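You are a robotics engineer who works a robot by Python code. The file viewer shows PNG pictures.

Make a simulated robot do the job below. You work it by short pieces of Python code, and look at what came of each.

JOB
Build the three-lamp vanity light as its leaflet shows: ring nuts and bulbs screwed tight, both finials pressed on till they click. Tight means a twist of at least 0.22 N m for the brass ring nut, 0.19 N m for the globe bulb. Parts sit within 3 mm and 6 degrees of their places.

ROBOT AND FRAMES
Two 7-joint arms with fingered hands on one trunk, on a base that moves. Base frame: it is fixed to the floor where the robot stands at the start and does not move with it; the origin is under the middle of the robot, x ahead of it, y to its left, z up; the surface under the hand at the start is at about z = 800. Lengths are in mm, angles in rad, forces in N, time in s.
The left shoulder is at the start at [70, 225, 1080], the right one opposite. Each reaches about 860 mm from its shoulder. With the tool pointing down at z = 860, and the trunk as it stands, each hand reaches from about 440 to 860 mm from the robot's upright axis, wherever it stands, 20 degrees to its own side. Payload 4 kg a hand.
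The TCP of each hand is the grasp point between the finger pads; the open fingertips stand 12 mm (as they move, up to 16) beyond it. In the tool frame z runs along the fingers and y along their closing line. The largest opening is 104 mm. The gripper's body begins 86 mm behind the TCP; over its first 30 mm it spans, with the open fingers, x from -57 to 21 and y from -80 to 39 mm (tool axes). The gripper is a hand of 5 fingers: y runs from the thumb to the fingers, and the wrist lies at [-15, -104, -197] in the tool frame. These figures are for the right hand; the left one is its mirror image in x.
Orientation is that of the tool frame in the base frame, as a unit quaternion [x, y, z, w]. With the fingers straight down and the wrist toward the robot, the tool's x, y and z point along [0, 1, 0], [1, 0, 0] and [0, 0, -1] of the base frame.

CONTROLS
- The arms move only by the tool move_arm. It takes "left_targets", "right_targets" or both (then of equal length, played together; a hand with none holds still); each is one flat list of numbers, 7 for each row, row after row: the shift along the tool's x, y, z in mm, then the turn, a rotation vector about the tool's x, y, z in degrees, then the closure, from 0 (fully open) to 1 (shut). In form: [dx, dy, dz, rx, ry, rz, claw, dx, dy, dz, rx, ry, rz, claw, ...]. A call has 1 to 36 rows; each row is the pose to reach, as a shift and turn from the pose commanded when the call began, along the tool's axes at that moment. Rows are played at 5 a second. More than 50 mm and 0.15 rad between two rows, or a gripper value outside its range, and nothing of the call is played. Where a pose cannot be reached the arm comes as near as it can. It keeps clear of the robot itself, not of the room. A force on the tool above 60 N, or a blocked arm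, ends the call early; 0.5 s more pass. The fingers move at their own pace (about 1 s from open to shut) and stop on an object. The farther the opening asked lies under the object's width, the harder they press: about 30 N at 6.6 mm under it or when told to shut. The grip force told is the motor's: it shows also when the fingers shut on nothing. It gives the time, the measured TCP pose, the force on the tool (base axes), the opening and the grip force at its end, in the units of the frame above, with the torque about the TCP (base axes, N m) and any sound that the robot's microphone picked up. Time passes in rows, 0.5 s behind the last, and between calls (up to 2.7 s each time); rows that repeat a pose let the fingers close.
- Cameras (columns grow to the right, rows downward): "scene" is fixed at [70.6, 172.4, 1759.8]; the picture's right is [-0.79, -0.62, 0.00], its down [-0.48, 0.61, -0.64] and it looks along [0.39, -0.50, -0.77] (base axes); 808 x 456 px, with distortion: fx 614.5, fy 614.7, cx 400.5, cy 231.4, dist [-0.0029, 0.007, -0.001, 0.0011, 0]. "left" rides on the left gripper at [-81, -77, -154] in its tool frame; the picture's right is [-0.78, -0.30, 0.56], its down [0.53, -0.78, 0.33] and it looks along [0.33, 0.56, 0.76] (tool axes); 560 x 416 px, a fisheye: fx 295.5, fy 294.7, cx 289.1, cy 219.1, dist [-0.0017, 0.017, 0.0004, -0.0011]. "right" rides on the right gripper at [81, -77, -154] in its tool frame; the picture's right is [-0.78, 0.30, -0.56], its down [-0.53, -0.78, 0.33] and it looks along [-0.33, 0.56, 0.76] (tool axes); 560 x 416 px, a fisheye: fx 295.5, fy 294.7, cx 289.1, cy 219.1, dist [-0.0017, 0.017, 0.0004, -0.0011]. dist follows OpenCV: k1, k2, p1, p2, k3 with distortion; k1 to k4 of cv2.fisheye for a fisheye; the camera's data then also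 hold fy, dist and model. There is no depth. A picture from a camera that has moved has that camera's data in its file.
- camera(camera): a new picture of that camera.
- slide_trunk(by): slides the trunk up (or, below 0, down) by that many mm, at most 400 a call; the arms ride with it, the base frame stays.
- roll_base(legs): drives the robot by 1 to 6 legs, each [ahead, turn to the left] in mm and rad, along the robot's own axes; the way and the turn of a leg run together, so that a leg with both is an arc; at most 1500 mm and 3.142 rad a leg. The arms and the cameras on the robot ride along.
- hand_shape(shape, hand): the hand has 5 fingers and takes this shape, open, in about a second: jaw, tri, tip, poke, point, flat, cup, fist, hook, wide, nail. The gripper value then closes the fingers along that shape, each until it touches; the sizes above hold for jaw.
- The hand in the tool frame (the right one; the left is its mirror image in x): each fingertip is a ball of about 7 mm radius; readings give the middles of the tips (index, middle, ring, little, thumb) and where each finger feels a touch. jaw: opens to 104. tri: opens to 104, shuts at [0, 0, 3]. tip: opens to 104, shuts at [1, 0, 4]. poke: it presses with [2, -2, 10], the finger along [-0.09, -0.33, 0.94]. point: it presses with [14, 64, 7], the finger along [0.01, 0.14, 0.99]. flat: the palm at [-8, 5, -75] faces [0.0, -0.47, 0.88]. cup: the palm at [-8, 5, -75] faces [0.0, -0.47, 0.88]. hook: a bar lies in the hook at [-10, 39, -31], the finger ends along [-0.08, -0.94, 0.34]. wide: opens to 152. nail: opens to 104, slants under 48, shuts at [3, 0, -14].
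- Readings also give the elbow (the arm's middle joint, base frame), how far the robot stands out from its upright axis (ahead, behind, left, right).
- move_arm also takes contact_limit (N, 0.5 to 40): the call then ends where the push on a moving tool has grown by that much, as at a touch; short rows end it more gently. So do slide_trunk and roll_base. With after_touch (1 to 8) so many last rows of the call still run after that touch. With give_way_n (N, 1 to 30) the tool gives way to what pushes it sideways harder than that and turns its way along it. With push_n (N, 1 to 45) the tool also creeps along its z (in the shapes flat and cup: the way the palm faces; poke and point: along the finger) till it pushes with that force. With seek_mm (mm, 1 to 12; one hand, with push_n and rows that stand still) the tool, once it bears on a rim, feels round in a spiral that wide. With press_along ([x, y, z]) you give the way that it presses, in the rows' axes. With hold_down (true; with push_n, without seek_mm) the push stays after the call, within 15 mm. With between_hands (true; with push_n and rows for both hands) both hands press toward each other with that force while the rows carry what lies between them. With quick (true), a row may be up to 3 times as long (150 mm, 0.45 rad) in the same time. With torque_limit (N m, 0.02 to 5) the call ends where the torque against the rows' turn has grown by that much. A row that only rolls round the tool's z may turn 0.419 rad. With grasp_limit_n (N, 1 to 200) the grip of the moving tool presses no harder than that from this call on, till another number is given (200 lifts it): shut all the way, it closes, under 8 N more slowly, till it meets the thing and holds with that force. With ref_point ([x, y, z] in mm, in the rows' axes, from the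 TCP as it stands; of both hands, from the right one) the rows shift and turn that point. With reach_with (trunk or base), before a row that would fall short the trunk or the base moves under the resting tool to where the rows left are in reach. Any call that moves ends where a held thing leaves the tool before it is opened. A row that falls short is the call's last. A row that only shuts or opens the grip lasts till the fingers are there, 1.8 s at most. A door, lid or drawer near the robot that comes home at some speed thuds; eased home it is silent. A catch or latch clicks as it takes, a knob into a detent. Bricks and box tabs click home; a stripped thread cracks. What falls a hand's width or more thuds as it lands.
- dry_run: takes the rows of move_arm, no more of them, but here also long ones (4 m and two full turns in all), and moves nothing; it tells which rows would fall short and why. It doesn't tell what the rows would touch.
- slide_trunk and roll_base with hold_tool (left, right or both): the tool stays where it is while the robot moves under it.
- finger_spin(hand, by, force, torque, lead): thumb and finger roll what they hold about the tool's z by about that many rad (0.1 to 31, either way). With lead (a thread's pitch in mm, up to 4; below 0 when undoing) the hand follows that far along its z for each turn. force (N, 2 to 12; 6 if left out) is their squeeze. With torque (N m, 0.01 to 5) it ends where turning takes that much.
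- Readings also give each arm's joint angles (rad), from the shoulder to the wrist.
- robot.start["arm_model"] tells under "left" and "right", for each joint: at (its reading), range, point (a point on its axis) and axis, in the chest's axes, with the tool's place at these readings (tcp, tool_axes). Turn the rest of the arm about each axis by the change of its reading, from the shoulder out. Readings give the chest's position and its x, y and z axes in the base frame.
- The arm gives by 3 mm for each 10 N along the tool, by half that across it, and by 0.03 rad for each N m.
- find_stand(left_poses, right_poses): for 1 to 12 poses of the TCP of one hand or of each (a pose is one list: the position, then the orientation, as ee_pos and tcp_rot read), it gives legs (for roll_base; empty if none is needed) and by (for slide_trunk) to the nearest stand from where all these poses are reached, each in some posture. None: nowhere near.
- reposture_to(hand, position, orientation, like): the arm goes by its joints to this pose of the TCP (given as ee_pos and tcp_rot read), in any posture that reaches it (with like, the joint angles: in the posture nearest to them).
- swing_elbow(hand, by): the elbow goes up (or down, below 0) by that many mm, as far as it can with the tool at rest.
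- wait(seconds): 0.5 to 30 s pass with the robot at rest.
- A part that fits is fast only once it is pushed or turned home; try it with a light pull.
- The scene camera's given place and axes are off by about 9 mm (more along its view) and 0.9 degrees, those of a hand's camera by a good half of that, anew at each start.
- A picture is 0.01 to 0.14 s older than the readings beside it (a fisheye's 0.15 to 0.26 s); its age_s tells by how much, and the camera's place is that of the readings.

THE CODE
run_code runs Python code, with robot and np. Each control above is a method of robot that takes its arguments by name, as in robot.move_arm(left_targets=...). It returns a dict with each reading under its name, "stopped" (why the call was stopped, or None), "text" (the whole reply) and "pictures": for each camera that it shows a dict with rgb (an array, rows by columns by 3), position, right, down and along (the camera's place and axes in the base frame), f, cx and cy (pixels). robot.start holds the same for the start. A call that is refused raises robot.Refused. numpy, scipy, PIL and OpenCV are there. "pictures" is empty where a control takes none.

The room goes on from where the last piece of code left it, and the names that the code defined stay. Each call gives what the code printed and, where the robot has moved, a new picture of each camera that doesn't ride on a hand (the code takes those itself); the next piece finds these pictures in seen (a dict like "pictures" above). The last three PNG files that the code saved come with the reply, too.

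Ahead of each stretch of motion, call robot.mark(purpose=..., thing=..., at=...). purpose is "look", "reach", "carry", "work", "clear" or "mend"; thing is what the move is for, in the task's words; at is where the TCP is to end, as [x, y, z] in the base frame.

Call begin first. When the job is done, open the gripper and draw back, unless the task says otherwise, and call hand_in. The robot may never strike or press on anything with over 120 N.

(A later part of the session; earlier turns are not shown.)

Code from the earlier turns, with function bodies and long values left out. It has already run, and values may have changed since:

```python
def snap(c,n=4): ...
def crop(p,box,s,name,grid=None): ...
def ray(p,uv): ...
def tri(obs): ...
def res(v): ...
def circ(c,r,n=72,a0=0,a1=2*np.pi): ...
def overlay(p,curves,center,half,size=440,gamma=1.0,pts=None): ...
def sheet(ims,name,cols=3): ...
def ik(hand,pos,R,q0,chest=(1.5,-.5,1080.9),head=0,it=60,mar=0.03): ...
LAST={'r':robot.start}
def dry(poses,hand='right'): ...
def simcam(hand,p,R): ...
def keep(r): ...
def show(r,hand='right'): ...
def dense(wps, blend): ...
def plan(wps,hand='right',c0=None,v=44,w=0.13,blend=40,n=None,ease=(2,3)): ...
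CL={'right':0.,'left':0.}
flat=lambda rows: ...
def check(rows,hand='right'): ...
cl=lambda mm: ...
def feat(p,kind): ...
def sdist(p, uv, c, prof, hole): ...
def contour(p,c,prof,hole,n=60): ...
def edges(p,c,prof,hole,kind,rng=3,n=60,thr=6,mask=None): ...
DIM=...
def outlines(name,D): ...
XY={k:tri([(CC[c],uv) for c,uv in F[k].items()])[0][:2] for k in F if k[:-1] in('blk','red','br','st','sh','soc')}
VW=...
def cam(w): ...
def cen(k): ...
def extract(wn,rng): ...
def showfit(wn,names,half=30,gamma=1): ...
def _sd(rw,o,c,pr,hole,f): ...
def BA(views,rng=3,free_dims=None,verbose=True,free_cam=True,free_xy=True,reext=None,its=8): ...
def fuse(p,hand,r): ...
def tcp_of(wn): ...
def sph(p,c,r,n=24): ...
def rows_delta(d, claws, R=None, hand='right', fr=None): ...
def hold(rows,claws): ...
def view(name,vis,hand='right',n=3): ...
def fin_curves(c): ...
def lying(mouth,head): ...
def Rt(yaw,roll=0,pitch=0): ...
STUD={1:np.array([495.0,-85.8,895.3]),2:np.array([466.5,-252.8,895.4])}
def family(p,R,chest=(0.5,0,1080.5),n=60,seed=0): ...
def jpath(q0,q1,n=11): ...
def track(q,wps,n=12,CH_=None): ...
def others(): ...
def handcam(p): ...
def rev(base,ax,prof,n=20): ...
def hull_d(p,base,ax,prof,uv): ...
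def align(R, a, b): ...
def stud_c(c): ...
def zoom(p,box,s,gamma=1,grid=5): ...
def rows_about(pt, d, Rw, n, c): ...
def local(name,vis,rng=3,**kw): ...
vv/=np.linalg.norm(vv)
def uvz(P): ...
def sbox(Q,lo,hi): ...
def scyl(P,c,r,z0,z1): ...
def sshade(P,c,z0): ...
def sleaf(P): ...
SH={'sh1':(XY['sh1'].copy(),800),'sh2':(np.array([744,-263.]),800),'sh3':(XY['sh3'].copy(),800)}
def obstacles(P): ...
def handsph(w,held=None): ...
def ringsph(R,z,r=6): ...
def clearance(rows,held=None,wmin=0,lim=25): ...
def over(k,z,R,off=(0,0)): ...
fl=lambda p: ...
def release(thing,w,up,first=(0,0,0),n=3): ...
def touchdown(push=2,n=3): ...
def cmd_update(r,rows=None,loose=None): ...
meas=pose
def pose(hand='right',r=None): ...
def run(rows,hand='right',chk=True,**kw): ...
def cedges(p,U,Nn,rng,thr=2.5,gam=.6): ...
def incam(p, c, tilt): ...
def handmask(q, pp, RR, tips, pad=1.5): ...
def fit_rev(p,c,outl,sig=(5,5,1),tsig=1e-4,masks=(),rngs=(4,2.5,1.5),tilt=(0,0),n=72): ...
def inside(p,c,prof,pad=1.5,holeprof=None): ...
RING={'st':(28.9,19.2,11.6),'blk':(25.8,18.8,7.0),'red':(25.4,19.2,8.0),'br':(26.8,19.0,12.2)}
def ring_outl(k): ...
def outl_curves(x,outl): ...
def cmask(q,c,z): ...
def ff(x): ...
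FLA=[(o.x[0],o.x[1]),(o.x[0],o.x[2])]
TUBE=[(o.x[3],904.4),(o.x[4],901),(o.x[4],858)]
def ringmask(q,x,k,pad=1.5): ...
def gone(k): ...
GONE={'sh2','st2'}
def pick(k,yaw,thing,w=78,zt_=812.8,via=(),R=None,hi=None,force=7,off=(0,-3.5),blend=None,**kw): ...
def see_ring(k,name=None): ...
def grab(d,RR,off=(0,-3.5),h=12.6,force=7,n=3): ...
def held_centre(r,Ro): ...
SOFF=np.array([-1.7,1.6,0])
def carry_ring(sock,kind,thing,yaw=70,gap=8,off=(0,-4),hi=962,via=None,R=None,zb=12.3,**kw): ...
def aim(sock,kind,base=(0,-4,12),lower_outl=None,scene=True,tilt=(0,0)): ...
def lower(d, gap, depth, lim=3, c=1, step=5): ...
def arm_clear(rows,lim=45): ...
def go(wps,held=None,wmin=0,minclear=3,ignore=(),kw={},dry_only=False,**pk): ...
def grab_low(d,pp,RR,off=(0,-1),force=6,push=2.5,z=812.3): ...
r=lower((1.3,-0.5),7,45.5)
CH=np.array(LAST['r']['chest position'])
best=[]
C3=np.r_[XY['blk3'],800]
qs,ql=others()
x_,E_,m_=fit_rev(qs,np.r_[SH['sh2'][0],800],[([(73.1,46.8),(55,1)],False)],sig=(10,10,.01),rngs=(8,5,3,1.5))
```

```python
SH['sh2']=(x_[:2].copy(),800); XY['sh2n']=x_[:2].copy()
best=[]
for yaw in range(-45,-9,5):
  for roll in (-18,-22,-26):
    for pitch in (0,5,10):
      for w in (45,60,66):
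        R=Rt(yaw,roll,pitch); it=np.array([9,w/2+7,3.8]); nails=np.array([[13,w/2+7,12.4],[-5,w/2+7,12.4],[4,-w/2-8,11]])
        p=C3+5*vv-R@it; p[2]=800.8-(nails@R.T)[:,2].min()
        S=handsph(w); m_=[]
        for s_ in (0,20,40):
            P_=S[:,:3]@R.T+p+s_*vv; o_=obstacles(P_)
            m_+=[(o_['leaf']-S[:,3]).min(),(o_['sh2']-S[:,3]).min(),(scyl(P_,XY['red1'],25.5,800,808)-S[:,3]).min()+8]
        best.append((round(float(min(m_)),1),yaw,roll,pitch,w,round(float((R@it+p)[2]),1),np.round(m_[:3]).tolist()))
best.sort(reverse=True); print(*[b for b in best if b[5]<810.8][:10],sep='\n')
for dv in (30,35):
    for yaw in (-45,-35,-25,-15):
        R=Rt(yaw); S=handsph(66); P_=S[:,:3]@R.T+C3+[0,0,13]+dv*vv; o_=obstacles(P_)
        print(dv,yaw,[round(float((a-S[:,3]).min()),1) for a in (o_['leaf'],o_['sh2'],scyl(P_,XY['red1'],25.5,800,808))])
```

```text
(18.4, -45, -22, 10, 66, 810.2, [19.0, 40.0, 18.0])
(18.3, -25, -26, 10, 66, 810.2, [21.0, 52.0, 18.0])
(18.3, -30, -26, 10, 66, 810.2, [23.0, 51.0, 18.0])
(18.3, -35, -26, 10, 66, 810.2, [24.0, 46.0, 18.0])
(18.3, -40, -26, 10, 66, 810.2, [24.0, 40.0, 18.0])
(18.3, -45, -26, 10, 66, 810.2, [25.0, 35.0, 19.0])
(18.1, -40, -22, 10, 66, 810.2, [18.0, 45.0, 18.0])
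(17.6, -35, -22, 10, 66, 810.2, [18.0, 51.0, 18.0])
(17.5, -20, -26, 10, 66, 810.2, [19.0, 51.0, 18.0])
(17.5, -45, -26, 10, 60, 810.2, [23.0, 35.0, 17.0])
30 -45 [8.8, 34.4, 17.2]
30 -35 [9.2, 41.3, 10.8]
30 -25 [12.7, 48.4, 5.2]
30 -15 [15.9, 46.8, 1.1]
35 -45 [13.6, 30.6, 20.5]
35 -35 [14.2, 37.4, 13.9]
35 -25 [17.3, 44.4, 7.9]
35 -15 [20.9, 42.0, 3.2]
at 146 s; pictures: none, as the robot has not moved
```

```python
w=66; Rd=Rt(-35,-22,8); it=np.array([9,w/2+7,3.8]); nails=np.array([[13,w/2+7,12.4],[-5,w/2+7,12.4],[4,-w/2-8,11]])
pd_=C3+3*vv-Rd@it; pd_[2]=801.2-(nails@Rd.T)[:,2].min(); print(pd_)
p0,_=pose()
robot.mark(purpose='reach',thing='black ring',at=fl(pd_))
wps=[(p0+[10,-5,35],68,cl(w)),(pd_+[-25,35,125],Rt(-28,-18,6),cl(w)),(pd_+[0,3,30],Rd,cl(w)),(pd_,Rd,cl(w))]
r=go(wps,blend=[25,60,12],minclear=10)
```

```text
[ 660.82 -398.53  822.62]
19 rows; clearance {'leaf': (16.9, 19, [-44.0, 25.0, -80.0])} arm {} elbow to [ 337. -379. 1059.] [ 1.13  0.54 -1.15  0.92  0.54 -1.46  0.89]
t 150.0 stopped: None | pos [ 660.5 -399.4  823.2] yaw -38.3 z [-0.33 -0.23 -0.92] | F [2.2, -0.1, -0.6] T [0.0, 0.02, -0.06] | open 67.0 grip 0.0
    right_fingertips: [[8.8, 40.0, 4.5], [-8.5, 40.2, 3.5], [-24.7, -7.6, -55.1], [-35.6, -8.0, -60.3], [0.2, -40.9, 3.2]]
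    right joints allow a turn about the tool's z of: [0.698, -1.222]
   q [1.11, 0.541, -1.114, 0.927, 0.504, -1.478, 0.88] elbow [338.9, -379.5, 1053.7]
at 150 s; pictures: scene
```

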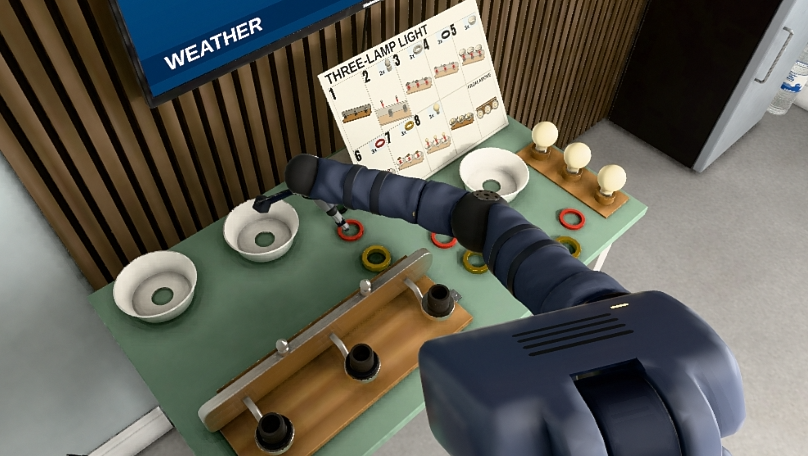

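```python
d,pp,RR=see_ring('blk3'); print(pp+RR@np.array(LAST['r']['right_fingertips'][0]))
view('t',[]); crop(cam('t'),(0,0,560,416),2,'b.png',20); del VW['t']
```

```text
ring at [ 694.93 -419.6   800.37] map [ 695.12 -419.93] in tool [11.86 42.68 14.96] res 0.14 tcp [ 660.21 -398.91  823.87]
[ 694.61 -417.88  811.45]
at 150 s; pictures: a.png, b.png
```

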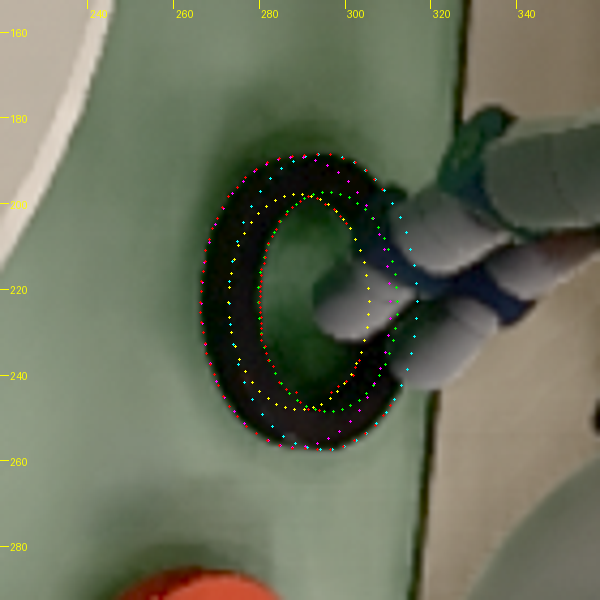

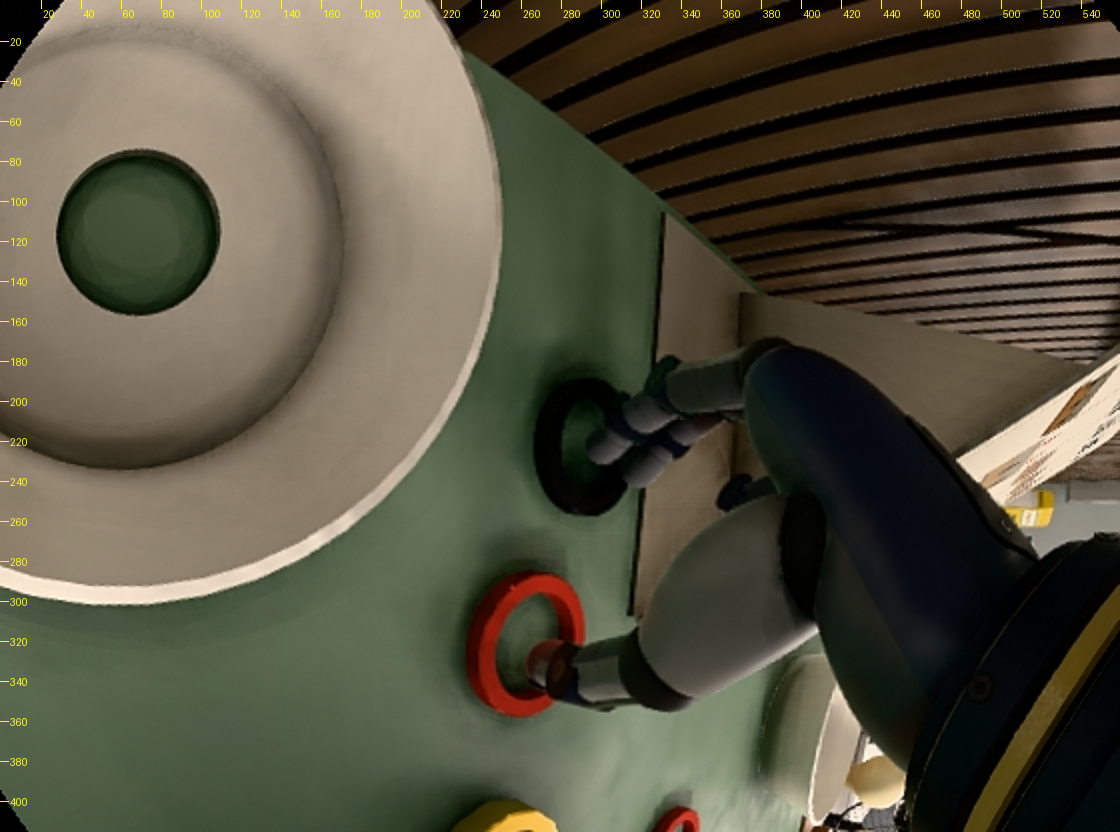

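```python
robot.mark(purpose='work',thing='black ring',at=fl(pose()[0]+45*vv))
R=pose()[1]
rows=[list(R.T@(s_*vv+[0,0,-1.0]))+[0,0,0,CL['right']] for s_ in (4,9,14,19,24,29,34,39,43,45)]
r=run(rows,contact_limit=6)
XY['blk3o']=XY['blk3'].copy(); XY['blk3']=XY['blk3']+35*vv[:2]
```

```text
t 152.3 stopped: None | pos [ 668.6 -354.5  821.7] yaw -38.1 z [-0.33 -0.23 -0.92] | F [-0.5, -0.7, -1.5] T [0.0, 0.02, -0.02] | open 67.0 grip 0.0
    right_fingertips: [[7.4, 40.9, 3.7], [-8.5, 40.2, 3.5], [-24.7, -7.6, -55.1], [-35.6, -8.0, -60.3], [0.2, -40.9, 3.2]]
    right joints allow a turn about the tool's z of: [0.524, -1.396]
at 152 s; pictures: scene
```

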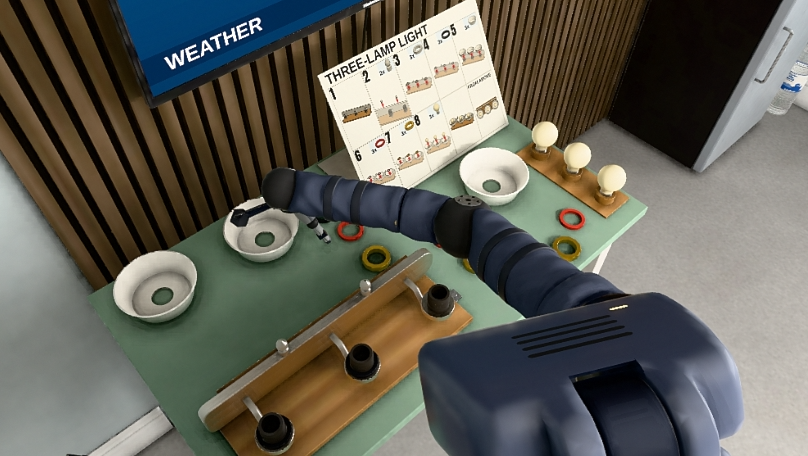

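```python
new3=XY['blk3'].copy(); XY['blk3']=XY.pop('blk3o')
XY['blk4']=new3
d,pp,RR=see_ring('blk4'); print(uvz(pp+d))
```

```text
ring at [ 700.48 -387.29  800.09] map [ 700.87 -385.4 ] in tool [ 0.67 48.78 17.01] res 0.15 tcp [ 667.63 -354.01  822.08]
[[ 342.28 -179.24  800.09]]
at 152 s; pictures: a.png
```

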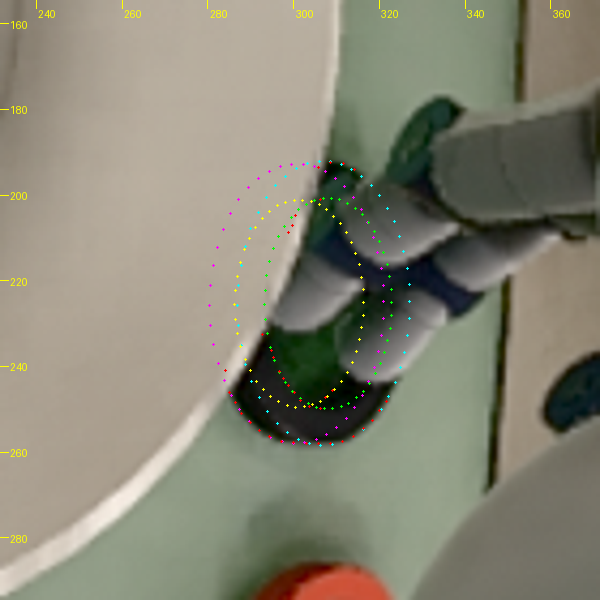

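```python
XY['blk4']=(pp+d)[:2]
R=Rt(-35); tgt=np.r_[XY['blk4'],816.5]-R@np.array([0,-1,0]); p0,R0_=pose()
robot.mark(purpose='reach',thing='black ring',at=fl(tgt))
r=go([(p0+[0,-2,13],R0_,cl(66)),(tgt+[0,0,13],Rt(-35,-3,1),cl(66)),(tgt,R,cl(66))],blend=[7,7],v=22,w=.1,minclear=8,ease=(2,2))
```

```text
7 rows; clearance {'sh2': (22.6, 1, [9.0, 46.0, -42.0]), 'leaf': (11.7, 7, [-42.0, 24.0, -101.0])} arm {} elbow to [ 306. -414. 1040.] [ 1.01  0.66 -1.02  1.07  0.56 -1.14  1.05]
t 154.2 stopped: None | pos [ 700.1 -388.4  817.6] yaw -35.2 z [ 0.  0. -1.] | F [-0.1, -0.4, 0.5] T [-0.02, -0.03, -0.03] | open 67.0 grip 0.0
    right_fingertips: [[7.4, 40.9, 3.7], [-8.5, 40.2, 3.5], [-24.7, -7.6, -55.1], [-35.6, -8.0, -60.3], [0.2, -40.9, 3.2]]
    right joints allow a turn about the tool's z of: [0.873, -1.396]
   q [1.005, 0.658, -1.004, 1.07, 0.55, -1.145, 1.045] elbow [305.2, -414.9, 1037.8]
at 154 s; pictures: scene
```

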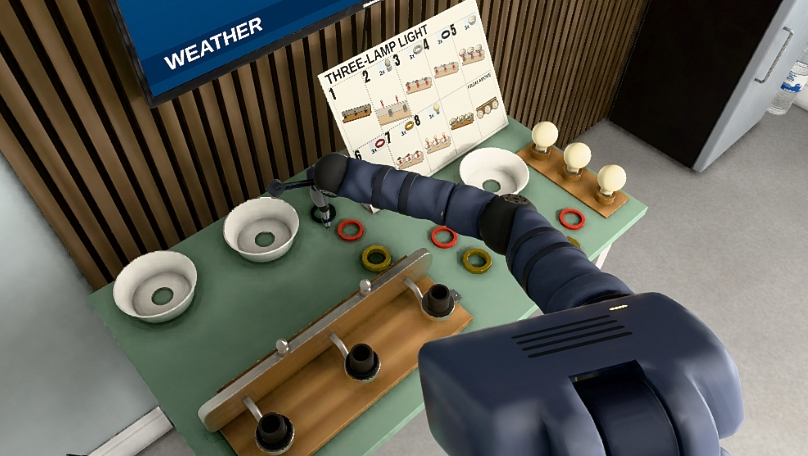

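```python
d,pp,RR=see_ring('blk4')
```

```text
ring at [ 701.06 -386.6   800.32] map [ 700.48 -387.29] in tool [ 0.69 -0.34 17.65] res 0.15 tcp [ 700.86 -387.43  817.97]
at 154 s; pictures: a.png
```

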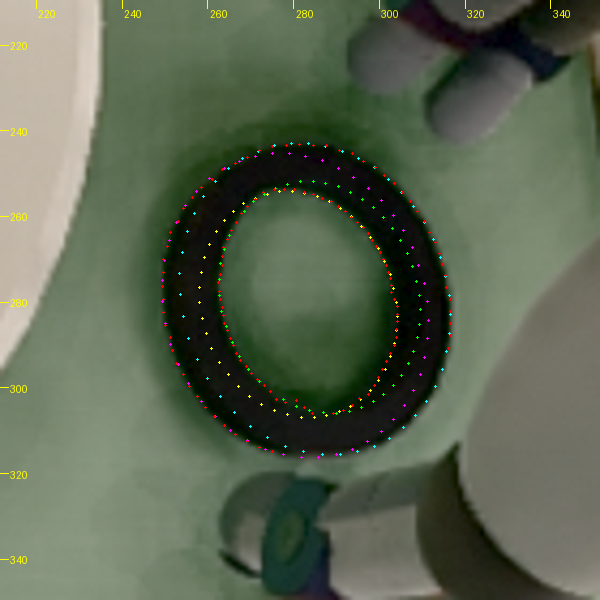

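```python
def grab_low(d,pp,RR,off=(0,-1),force=6,push=2.5,z=812.3):
    R=pose()[1]; dz=z-(pp[2]+pose()[0][2])/2
    dd=np.r_[d[:2]-(RR@np.array([off[0],off[1],0]))[:2],dz]
    run(rows_delta(dd,[CL['right']]*2,fr=[.7,1]))
    dn_=[float(x) for x in R.T@np.array([0,0,-1.])]
    r=run([[0,0,0,0,0,0,CL['right']]]*1+[[0,0,0,0,0,0,1]]*5,push_n=push,press_along=dn_,grasp_limit_n=force)
    if r['right_grip_force']<force*.6: r=keep(robot.wait(seconds=0.5)); show(r)
    return r
r=grab_low(d,pp,RR); GONE.add('blk3'); assert r['right_opening']>40
p0,R0_=pose()
r=carry_ring('soc3','blk','black ring',off=(0,-0.7),zb=11.5,ease=(5,3),hi=958,via=[(p0+[0,5,40],R0_,1),(p0+[-50,35,150],Rt(-25),1)],minclear=5)
```

```text
t 154.9 stopped: None | pos [ 700.9 -387.3  813.1] yaw -35.1 z [ 0.    0.01 -1.  ] | F [-0.9, -0.5, 0.3] T [0.0, -0.03, 0.02] | open 67.1 grip 0.1
    right_fingertips: [[7.4, 40.9, 3.7], [-8.5, 40.2, 3.5], [-24.7, -7.6, -55.1], [-35.6, -8.0, -60.3], [0.2, -40.9, 3.2]]
    right_touch: [-, [-12.1, 40.7, 12.7], -, -, -]
    right joints allow a turn about the tool's z of: [0.873, -1.222]
t 156.8 stopped: None | pos [ 701.2 -387.4  812.9] yaw -35.1 z [ 0.01  0.   -1.  ] | F [-0.1, -1.1, 2.4] T [-0.01, -0.08, -0.05] | open 45.7 grip 6.1
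    right_fingertips: [[10.0, 26.9, 3.9], [-9.0, 28.3, 3.2], [-25.2, -7.5, -56.4], [-36.6, -7.9, -62.0], [0.4, -34.4, 3.3]]
    right_touch: [[10.8, 23.8, 8.0], [-7.3, 21.7, 3.8], -, -, [0.9, -28.1, 3.2]]
    right joints allow a turn about the tool's z of: [0.873, -1.222]
21 rows; clearance {'leaf': (12.2, 1, [-42.0, 24.0, -101.0]), 'soc3': (6.4, 21, [-20.0, 0.0, 7.0])} arm {} elbow to [  69. -554. 1195.] [ 0.72  1.67 -0.95  2.15  2.03 -0.89 -0.95]
t 161.5 stopped: None | pos [ 363.1 -322.   922.3] yaw 70.2 z [ 0.  0. -1.] | F [-0.8, -0.3, 0.4] T [0.01, -0.03, -0.03] | open 44.2 grip 5.8
    right_fingertips: [[10.0, 26.9, 3.9], [-8.4, 26.1, 3.2], [-25.7, -4.1, -66.5], [-36.4, -5.7, -71.2], [0.4, -34.4, 3.3]]
    right_touch: [[7.6, 20.6, 3.8], [-7.6, 21.5, 3.7], -, -, [0.6, -27.8, 3.8]]
    right joints allow a turn about the tool's z of: [1.047, -2.967]
   q [0.665, 1.662, -0.909, 2.142, 2.032, -0.885, -0.958] elbow [71.3, -555.6, 1196.8]
at 162 s; pictures: scene
```

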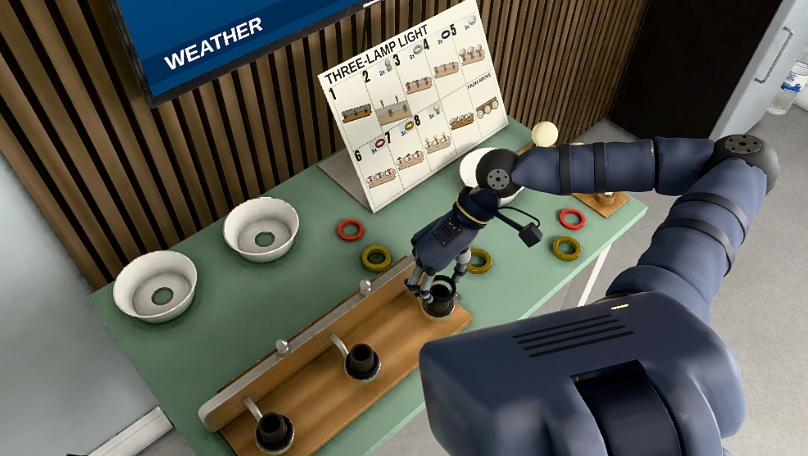

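```python
A=aim('soc3','blk',base=(0,-0.7,11.5),lower_outl=872)
```

```text
tcp [ 363.02 -321.28  923.04] ring [ 361.66 -322.67  912.  ] tilt [1.19 2.37] res 0.23 in tool [ 0.79 -1.77 11.04]
  socket-ring by tube [0.52 1.61] along 1.1 across 1.3 res 0.15 n 33
  socket-ring by hole [0.77 1.69] along 1.4 across 1.3 res 0.28 n 25
  socket-ring by map [1.02 1.99] along 1.7 across 1.4 res 0.00 n 0
  socket-ring by scene [1.17 0.86] along 1.4 across 0.3 res 0.18 n 101
at 162 s; pictures: a.png
```

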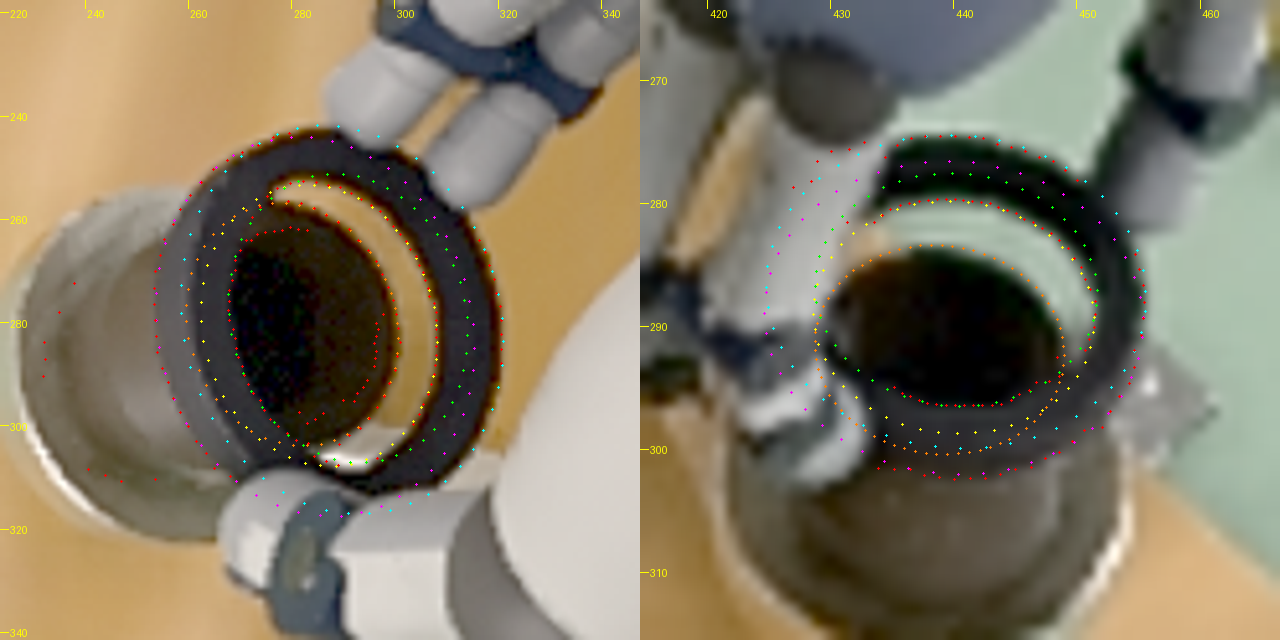

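```python
robot.mark(purpose='carry',thing='black ring',at=fl(pose()[0]+[.8,1.5,-42]))
r=lower((0.8,1.5),7.5,46)
assert meas('right',r)[0][2]<884
release('black ring',72,72)
robot.mark(purpose='reach',thing='shade',at=fl(np.r_[XY['sh3'],830]))
r=keep(robot.hand_shape(shape='wide',hand='right')); CL['right']=0; show(r)
```

```text
t 164.7 stopped: stopped in row 14 (right hand): the force on the tool changed by as much as was asked; the commanded pose now lies on the row's line, as far along as the tool got | pos [ 364.1 -318.6  882.1] yaw 70.2 z [-0. -0. -1.] | F [0.1, 0.0, 2.1] T [-0.03, 0.05, 0.04] | open 44.5 grip 6.3
    right_fingertips: [[8.9, 26.1, 3.6], [-8.4, 26.1, 3.2], [-25.7, -4.1, -66.5], [-36.4, -5.7, -71.2], [0.4, -34.4, 3.3]]
    right_touch: [[7.2, 21.8, 4.0], [-7.2, 20.6, 4.0], -, -, [1.3, -27.9, 4.2]]
    right joints allow a turn about the tool's z of: [0.349, -2.967]
    stopped in row 14 (right hand): the force on the tool changed by as much as was asked; the commanded pose now lies on the row's line, as far along as the tool got
t 166.8 stopped: None | pos [ 363.3 -318.6  954.5] yaw 70.2 z [ 0.  0. -1.] | F [-0.4, 0.3, -0.8] T [-0.02, 0.02, -0.02] | open 71.6 grip 0.0
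    right_fingertips: [[8.8, 42.9, 3.8], [-9.1, 43.1, 4.2], [-25.8, -6.7, -54.5], [-36.2, -9.7, -61.8], [0.9, -45.0, 3.5]]
    right joints allow a turn about the tool's z of: [0.873, -2.793]
t 167.7 stopped: None | pos [ 363.3 -318.6  954.1] yaw 70.2 z [ 0.  0. -1.] | F [-0.2, 0.1, -0.1] T [0.02, -0.04, 0.01] | open 149.2 grip 0.0
    right_fingertips: [[6.5, 81.8, -13.5], [-10.7, 80.9, -10.4], [-27.8, 73.9, -10.7], [-47.9, 70.3, -29.2], [-1.4, -82.7, -13.4]]
at 168 s; pictures: scene
```

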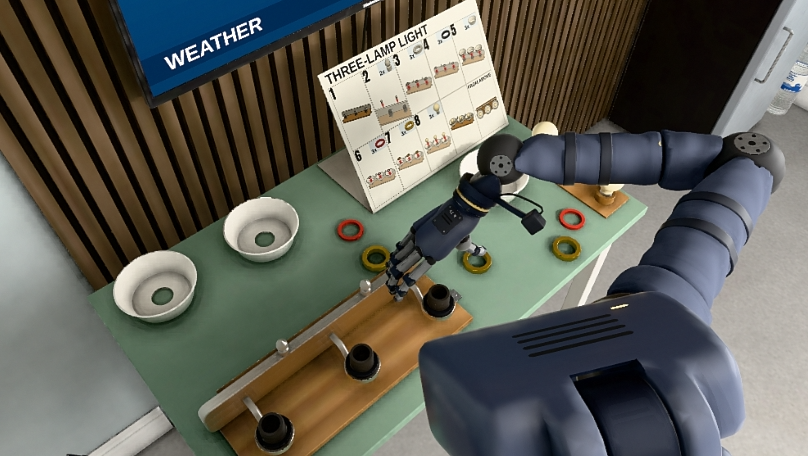

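```python
r=keep(robot.wait(seconds=0.5)); show(r)
view('t',[]); q=cam('t'); pp,RR=tcp_of('t'); del VW['t']; qs,ql=others()
tips=np.array(r['right_fingertips'])@RR.T+pp
crop(q,(140,60,560,416),2.6,'b.png',20)
rim=circ([0,0,-20],73.1)@RR.T+pp
sheet([overlay(qs,[sph(qs,t_,7) for t_ in tips]+[rim-SOFF],pp+[0,0,30],80,660,gamma=.7),overlay(ql,[sph(ql,t_,7) for t_ in tips],pp+[0,0,30],50,660,gamma=.7)],'a.png')
overlay(q,[sph(q,t_,7) for t_ in tips]+[rim],pp+[0,0,20],165,990,gamma=.7).save('c.png')
```

```text
t 168.2 stopped: None | pos [ 363.3 -318.6  954.1] yaw 70.2 z [ 0.  0. -1.] | F [0.1, 0.4, -0.6] T [-0.03, 0.03, -0.01] | open 151.5 grip 0.1
    right_fingertips: [[5.9, 82.3, -15.4], [-11.3, 82.2, -13.0], [-26.4, 82.8, -17.5], [-46.1, 77.1, -37.6], [0.4, -82.4, -14.6]]
at 168 s; pictures: scene, b.png, a.png, c.png
```

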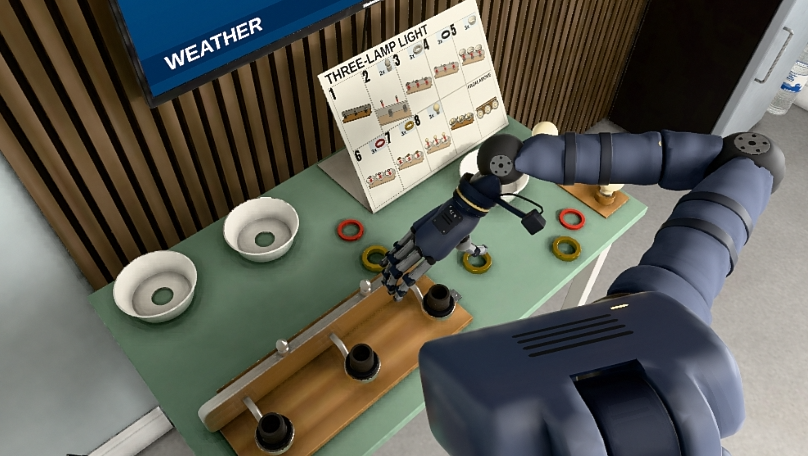

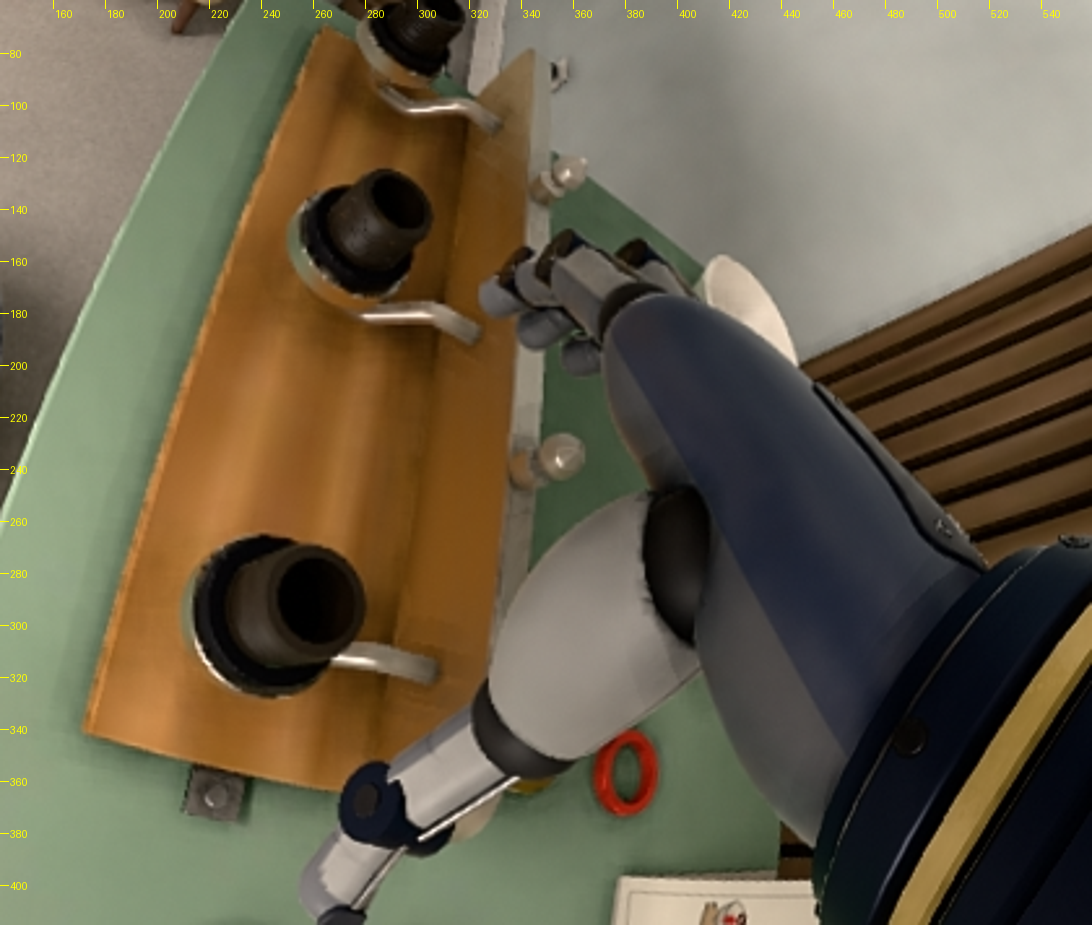

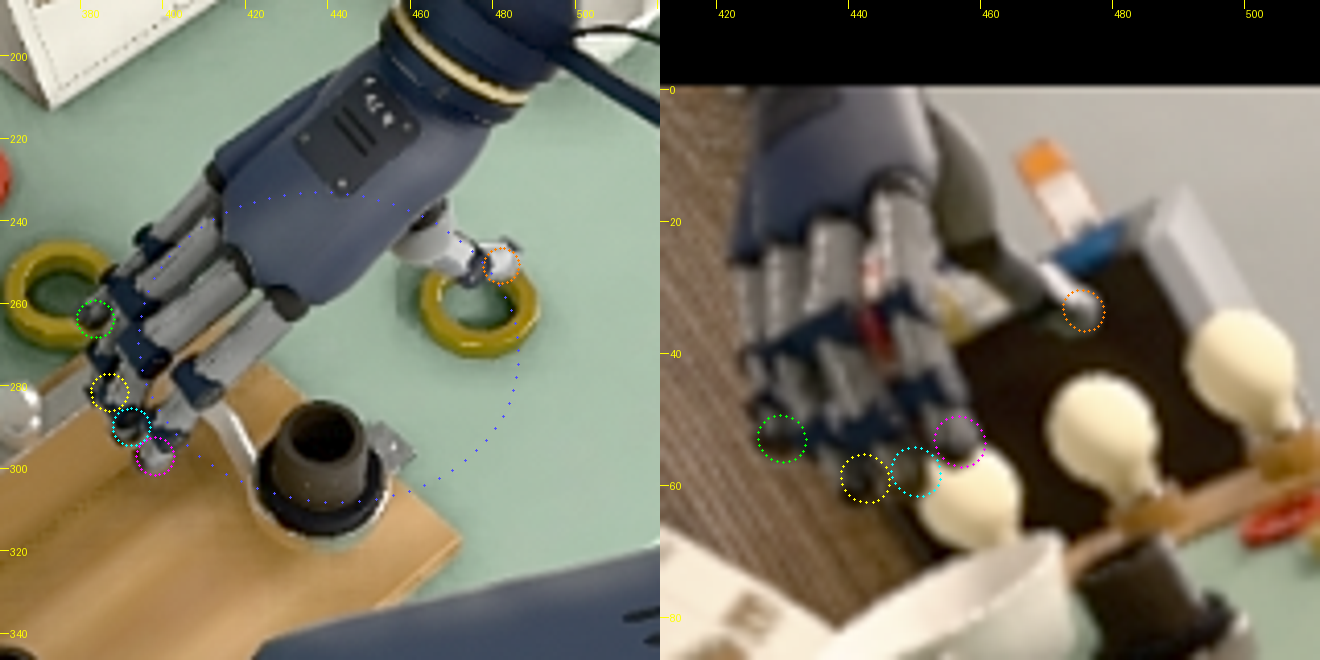

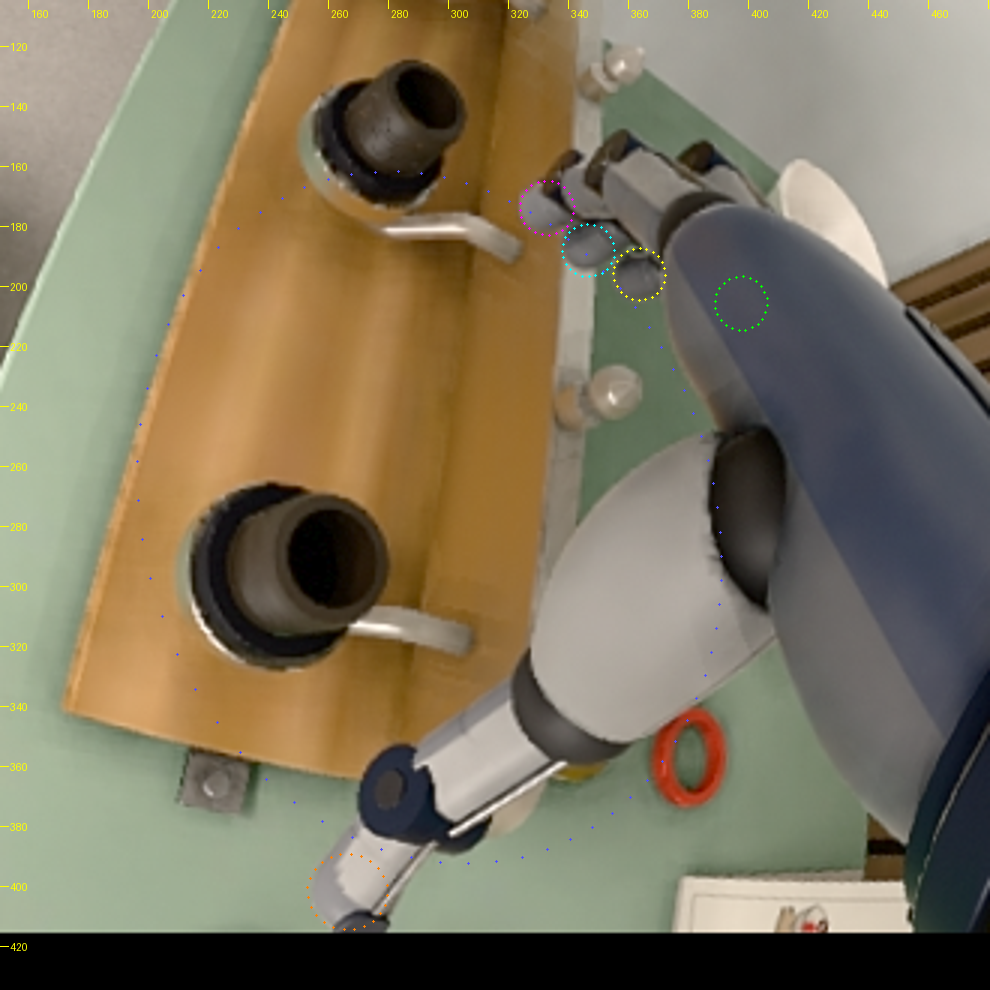

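```python
view('r14',['soc2','soc3','red2']); 
BA(list(VW),4,reext=['r14'],verbose=False); BA(list(VW),2,reext=['r14'],verbose=1)
hc=handcam(VW['r14']['p'])
def onx(uv,x):
    r_=ray(hc,uv)[0]; return hc['position']+r_*(x-hc['position'][0])/r_[0]
print('thumb IP',onx((280.5,368),10),'tip',onx((266,402),0),'MCP',onx((333,345),0))
print('thumb inner edge',[onx(uv,0).round() for uv in ((255,397),(259,389),(268,378),(272,358),(290,351),(320,331))])
print('index DIP',onx((340,159),13),'PIP',onx((355,154),14),'tip',onx((332.5,173.5),6))
```

```text
scene [-0.55  0.37 -0.66] [ 3.04 -6.16 -9.72] sd [1.51 1.46 1.58]
right [ 0.27 -0.59  0.27] [-3.19 -0.63 -5.5 ] sd [0.54 0.58 0.59]
left [-0.33  0.54 -0.58] [-1.37 -3.18 -3.65] sd [0.96 0.81 1.04]
r11 [-0.09 -0.08  0.12] [-0.17  0.68  1.21] med|e| 0.23
l3 [-0.06  0.02  0.02] [-0.03  0.06  0.08] med|e| 0.19
r14 [ 0.    0.04 -0.02] [ 0.39  0.31 -0.54] med|e| 0.14
{'zt': 800.0, 'blkRo': 26.2, 'blkRi': 18.2, 'blkh': 7.5, 'redRo': 25.6, 'redRi': 19.2, 'redh': 8.4, 'brRo': 26.9, 'brRi': 19.0, 'brh': 12.3, 'stRo': 29.0, 'stRi': 19.3, 'sth': 11.7, 'shRo': 73.2, 'shh': 47.0, 'shRi': 21.0, 'sht': 4.7, 'socz': 904.7, 'socRi': 13.4, 'socRo': 17.8, 'shRb': 55.2}
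{'blk1': [661.2, -7.6], 'blk2': [580.0, -8.3], 'blk3': [694.6, -419.6], 'st1': [600.0, -117.9], 'st2': [559.6, -233.8], 'st3': [564.3, -471.6], 'red1': [626.2, -387.2], 'red2': [468.0, -491.9], 'red3': [290.2, -697.2], 'br1': [539.7, -364.9], 'br2': [382.9, -483.0], 'br3': [261.7, -620.1], 'sh1': [793.9, -48.6], 'sh2': [728.3, -279.8], 'sh3': [471.8, -672.1], 'soc1': [419.4, 14.4], 'soc2': [391.2, -153.6], 'soc3': [363.2, -321.9], 'sh2n': [745.0, -263.2], 'blk4': [700.5, -387.3]}
thumb IP [ 10.   -65.36 -32.75] tip [  0.   -83.85 -13.72] MCP [  0.   -49.65 -53.5 ]
thumb inner edge [array([  0., -83.,  -0.]), array([  0., -78.,  -2.]), array([  0., -70.,  -7.]), array([  0., -58.,  -4.]), array([  0., -53., -20.]), array([  0., -42., -41.])]
index DIP [ 13.    80.72 -31.81] PIP [ 14.    71.09 -50.73] tip [  6.   82.2 -14.9]
at 168 s; pictures: none, as the robot has not moved
```

```python
SOFF=np.array([-0.7,0.9,0])
SH['sh3']=(XY['sh3'].copy(),800); SH['sh1']=(XY['sh1'].copy(),800); SH['sh2']=(XY['sh2n']+[-.6,.7],800)
for nm,obs in {1:[('S0',(282.7,348.6)),('L0',(461.4,329.6)),('R0',(51.8,84.0)),('r5',(118.8,119.3))],2:[('S0',(365.7,289)),('R0',(117.7,151.3)),('r5',(275.7,282.8))]}.items():
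    STUD[nm],e=tri([(cam(w),uv) for w,uv in obs])
PIT=38
def shade_pose(c,z0,th,pitch=PIT,h=26):
    R=Rt(th,0,pitch); rh=np.array([np.cos(np.radians(th)),np.sin(np.radians(th)),0])
    wp=np.r_[c,z0+h]+rh*(53.3+.39*h); e=rh*np.sin(np.radians(21))+np.array([0,0,np.cos(np.radians(21))])
    return wp-R@np.array([0,-1.5,3.5]),R,e
def shadesph(th_pose):
    p,R,c=th_pose; S=[]
    for r_,z in ((70,43),(61,22),(51,4)): S+=[tuple(R.T@(P_-p))+(4,) for P_ in circ(c+[0,0,z],r_,24)]
    return S
pg,Rg,e=shade_pose(XY['sh3'],800,80); print(pg)
p0,R0_=pose(); CH=np.array(LAST['r']['chest position'])
ps,Rs,_=shade_pose(XY['soc3'],876.7,80)
qe=track(LAST['r']['right_joint angles'],[(pg+[0,0,130],Rg),(pg,Rg),(pg+[0,0,150],Rg),(ps+[0,0,70],Rs),(ps,Rs),(ps+[0,0,70],Rs)])
p2,R2,_=shade_pose(SH['sh2'][0],800,155); ps2,Rs2,_=shade_pose(XY['soc2'],876.7,80)
qe=track(qe,[(p2+[0,0,130],R2),(p2,R2),(p2+[0,0,150],R2),(ps2+[0,0,70],Rs2),(ps2,Rs2),(ps2+[0,0,70],Rs2)])
for th in (150,165,180):
  for dx in (0,50,80):
    p1,R1,_=shade_pose(SH['sh1'][0],800,th); print(th,dx,ik('right',p1,R1,(1.3,.2,-1.1,.7,1.3,-1.4,-2),CH+[dx,0,0]))
print(dry([(pg+[0,0,130],Rg),(pg,Rg),(pg+[0,0,150],Rg),(ps+[0,0,70],Rs),(ps,Rs)])['text'])
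```

```text
[ 483.43 -606.36  827.83]
True [ 483. -606.  958.] [ 1.07  1.17 -0.8   1.17  1.25 -1.78 -1.5 ] elbow [ 204. -522. 1120.] wrist [ 505. -570. 1178.]
True [ 483. -606.  828.] [ 0.85  1.1  -0.84  1.08  1.26 -1.49 -1.52] elbow [ 201. -512. 1080.] wrist [ 505. -570. 1048.]
True [ 483. -606.  978.] [ 1.12  1.16 -0.79  1.17  1.24 -1.82 -1.5 ] elbow [ 206. -521. 1126.] wrist [ 505. -570. 1198.]
True [ 375. -256.  975.] [ 1.04  0.91 -0.88  2.2   1.45 -1.98 -0.24] elbow [ 262. -475. 1079.] wrist [ 396. -220. 1194.]
True [ 375. -256.  905.] [ 0.89  0.94 -0.96  2.19  1.27 -1.83 -0.3 ] elbow [ 241. -480. 1055.] wrist [ 396. -220. 1124.]
True [ 375. -256.  975.] [ 1.04  0.91 -0.88  2.2   1.45 -1.98 -0.24] elbow [ 262. -475. 1079.] wrist [ 396. -220. 1194.]
True [ 684. -234.  958.] [ 1.38  0.4  -1.14  0.98  1.21 -1.75 -2.2 ] elbow [ 378. -336. 1126.] wrist [ 655. -204. 1178.]
True [ 684. -234.  828.] [ 1.2   0.36 -1.19  0.86  1.14 -1.51 -2.25] elbow [ 368. -322. 1070.] wrist [ 655. -204. 1048.]
True [ 684. -234.  978.] [ 1.41  0.4  -1.13  0.97  1.22 -1.78 -2.2 ] elbow [ 380. -335. 1136.] wrist [ 655. -204. 1198.]
True [403. -88. 975.] [ 1.23  0.4  -1.13  1.95  1.37 -1.98  0.04] elbow [ 367. -335. 1080.] wrist [ 424.  -52. 1194.]
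True [403. -88. 905.] [ 1.12  0.43 -1.22  1.93  1.23 -1.86 -0.01] elbow [ 351. -344. 1048.] wrist [ 424.  -52. 1124.]
True [403. -88. 975.] [ 1.23  0.4  -1.13  1.95  1.37 -1.98  0.04] elbow [ 367. -335. 1080.] wrist [ 424.  -52. 1194.]
150 0 (array([ 1.35, -0.33, -1.31,  0.06,  1.18, -1.36, -2.22]), False)
150 50 (array([ 1.31, -0.23, -1.3 ,  0.32,  1.16, -1.41, -2.07]), False)
150 80 (array([ 1.26, -0.11, -1.32,  0.62,  1.15, -1.48, -1.91]), True)
165 0 (array([ 1.35, -0.3 , -1.32,  0.06,  1.21, -1.36, -2.51]), False)
165 50 (array([ 1.28, -0.1 , -1.31,  0.54,  1.17, -1.45, -2.25]), True)
165 80 (array([ 1.23,  0.03, -1.33,  0.84,  1.15, -1.51, -2.09]), True)
180 0 (array([ 1.35, -0.26, -1.33,  0.06,  1.24, -1.36, -2.81]), False)
180 50 (array([ 1.26,  0.03, -1.32,  0.73,  1.18, -1.48, -2.46]), True)
180 80 (array([ 1.22,  0.13, -1.33,  0.98,  1.16, -1.52, -2.33]), True)
every row is in reach
right fingertips at the last pose, as now bent (base frame): [[382.0, -182.0, 866.0], [399.0, -186.0, 864.0], [415.0, -185.0, 866.0], [435.0, -181.0, 887.0], [365.0, -311.0, 968.0]]
at 168 s; pictures: scene
```

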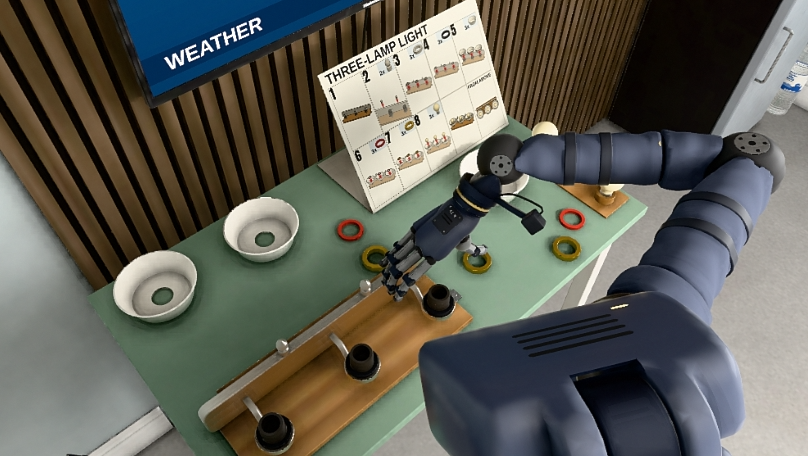

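```python
import inspect
print(DIM); print(XY); print(TUBE,FLA,RING)
p=snap('scene')
from PIL import Image
Image.fromarray(np.clip(p['rgb'],0,255).astype(np.uint8)).resize((1616,912),Image.LANCZOS).save('scene.png')
```

```text
{'zt': np.float64(800.0263499873115), 'blkRo': np.float64(26.182886184163262), 'blkRi': np.float64(18.18247646543096), 'blkh': np.float64(7.481069741597227), 'redRo': np.float64(25.577604800058605), 'redRi': np.float64(19.16608064850572), 'redh': np.float64(8.353863814018778), 'brRo': np.float64(26.85524274385267), 'brRi': np.float64(19.02163240881246), 'brh': np.float64(12.316726435733996), 'stRo': np.float64(28.992105788207926), 'stRi': np.float64(19.2566714248274), 'sth': np.float64(11.719247272113806), 'shRo': np.float64(73.21765877909732), 'shh': np.float64(47.02937515737079), 'shRi': np.float64(21.047329968537095), 'sht': np.float64(4.721804149143433), 'socz': np.float64(904.6596088928918), 'socRi': np.float64(13.350019302542565), 'socRo': np.float64(17.8), 'shRb': np.float64(55.182715862260594)}
{'blk1': array([661.15,  -7.64]), 'blk2': array([580.04,  -8.34]), 'blk3': array([ 694.58, -419.59]), 'st1': array([ 599.99, -117.91]), 'st2': array([ 559.57, -233.76]), 'st3': array([ 564.32, -471.64]), 'red1': array([ 626.21, -387.18]), 'red2': array([ 468.01, -491.9 ]), 'red3': array([ 290.23, -697.25]), 'br1': array([ 539.69, -364.89]), 'br2': array([ 382.95, -483.01]), 'br3': array([ 261.67, -620.13]), 'sh1': array([793.92, -48.62]), 'sh2': array([ 728.3 , -279.84]), 'sh3': array([ 471.84, -672.13]), 'soc1': array([419.37,  14.36]), 'soc2': array([ 391.19, -153.64]), 'soc3': array([ 363.22, -321.85]), 'sh2n': array([ 745.04, -263.21]), 'blk4': array([ 700.48, -387.29])}
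[(np.float64(17.041773550038254), 904.4), (np.float64(18.542314172535217), 901), (np.float64(18.542314172535217), 858)] [(np.float64(24.04993558975373), np.float64(857.5096139812183)), (np.float64(24.04993558975373), np.float64(854.6199217524783))] {'st': (28.9, 19.2, 11.6), 'blk': (25.6, 19.0, 7.6), 'red': (25.4, 19.2, 8.0), 'br': (26.8, 19.0, 12.2)}
at 168 s; pictures: scene.png
```

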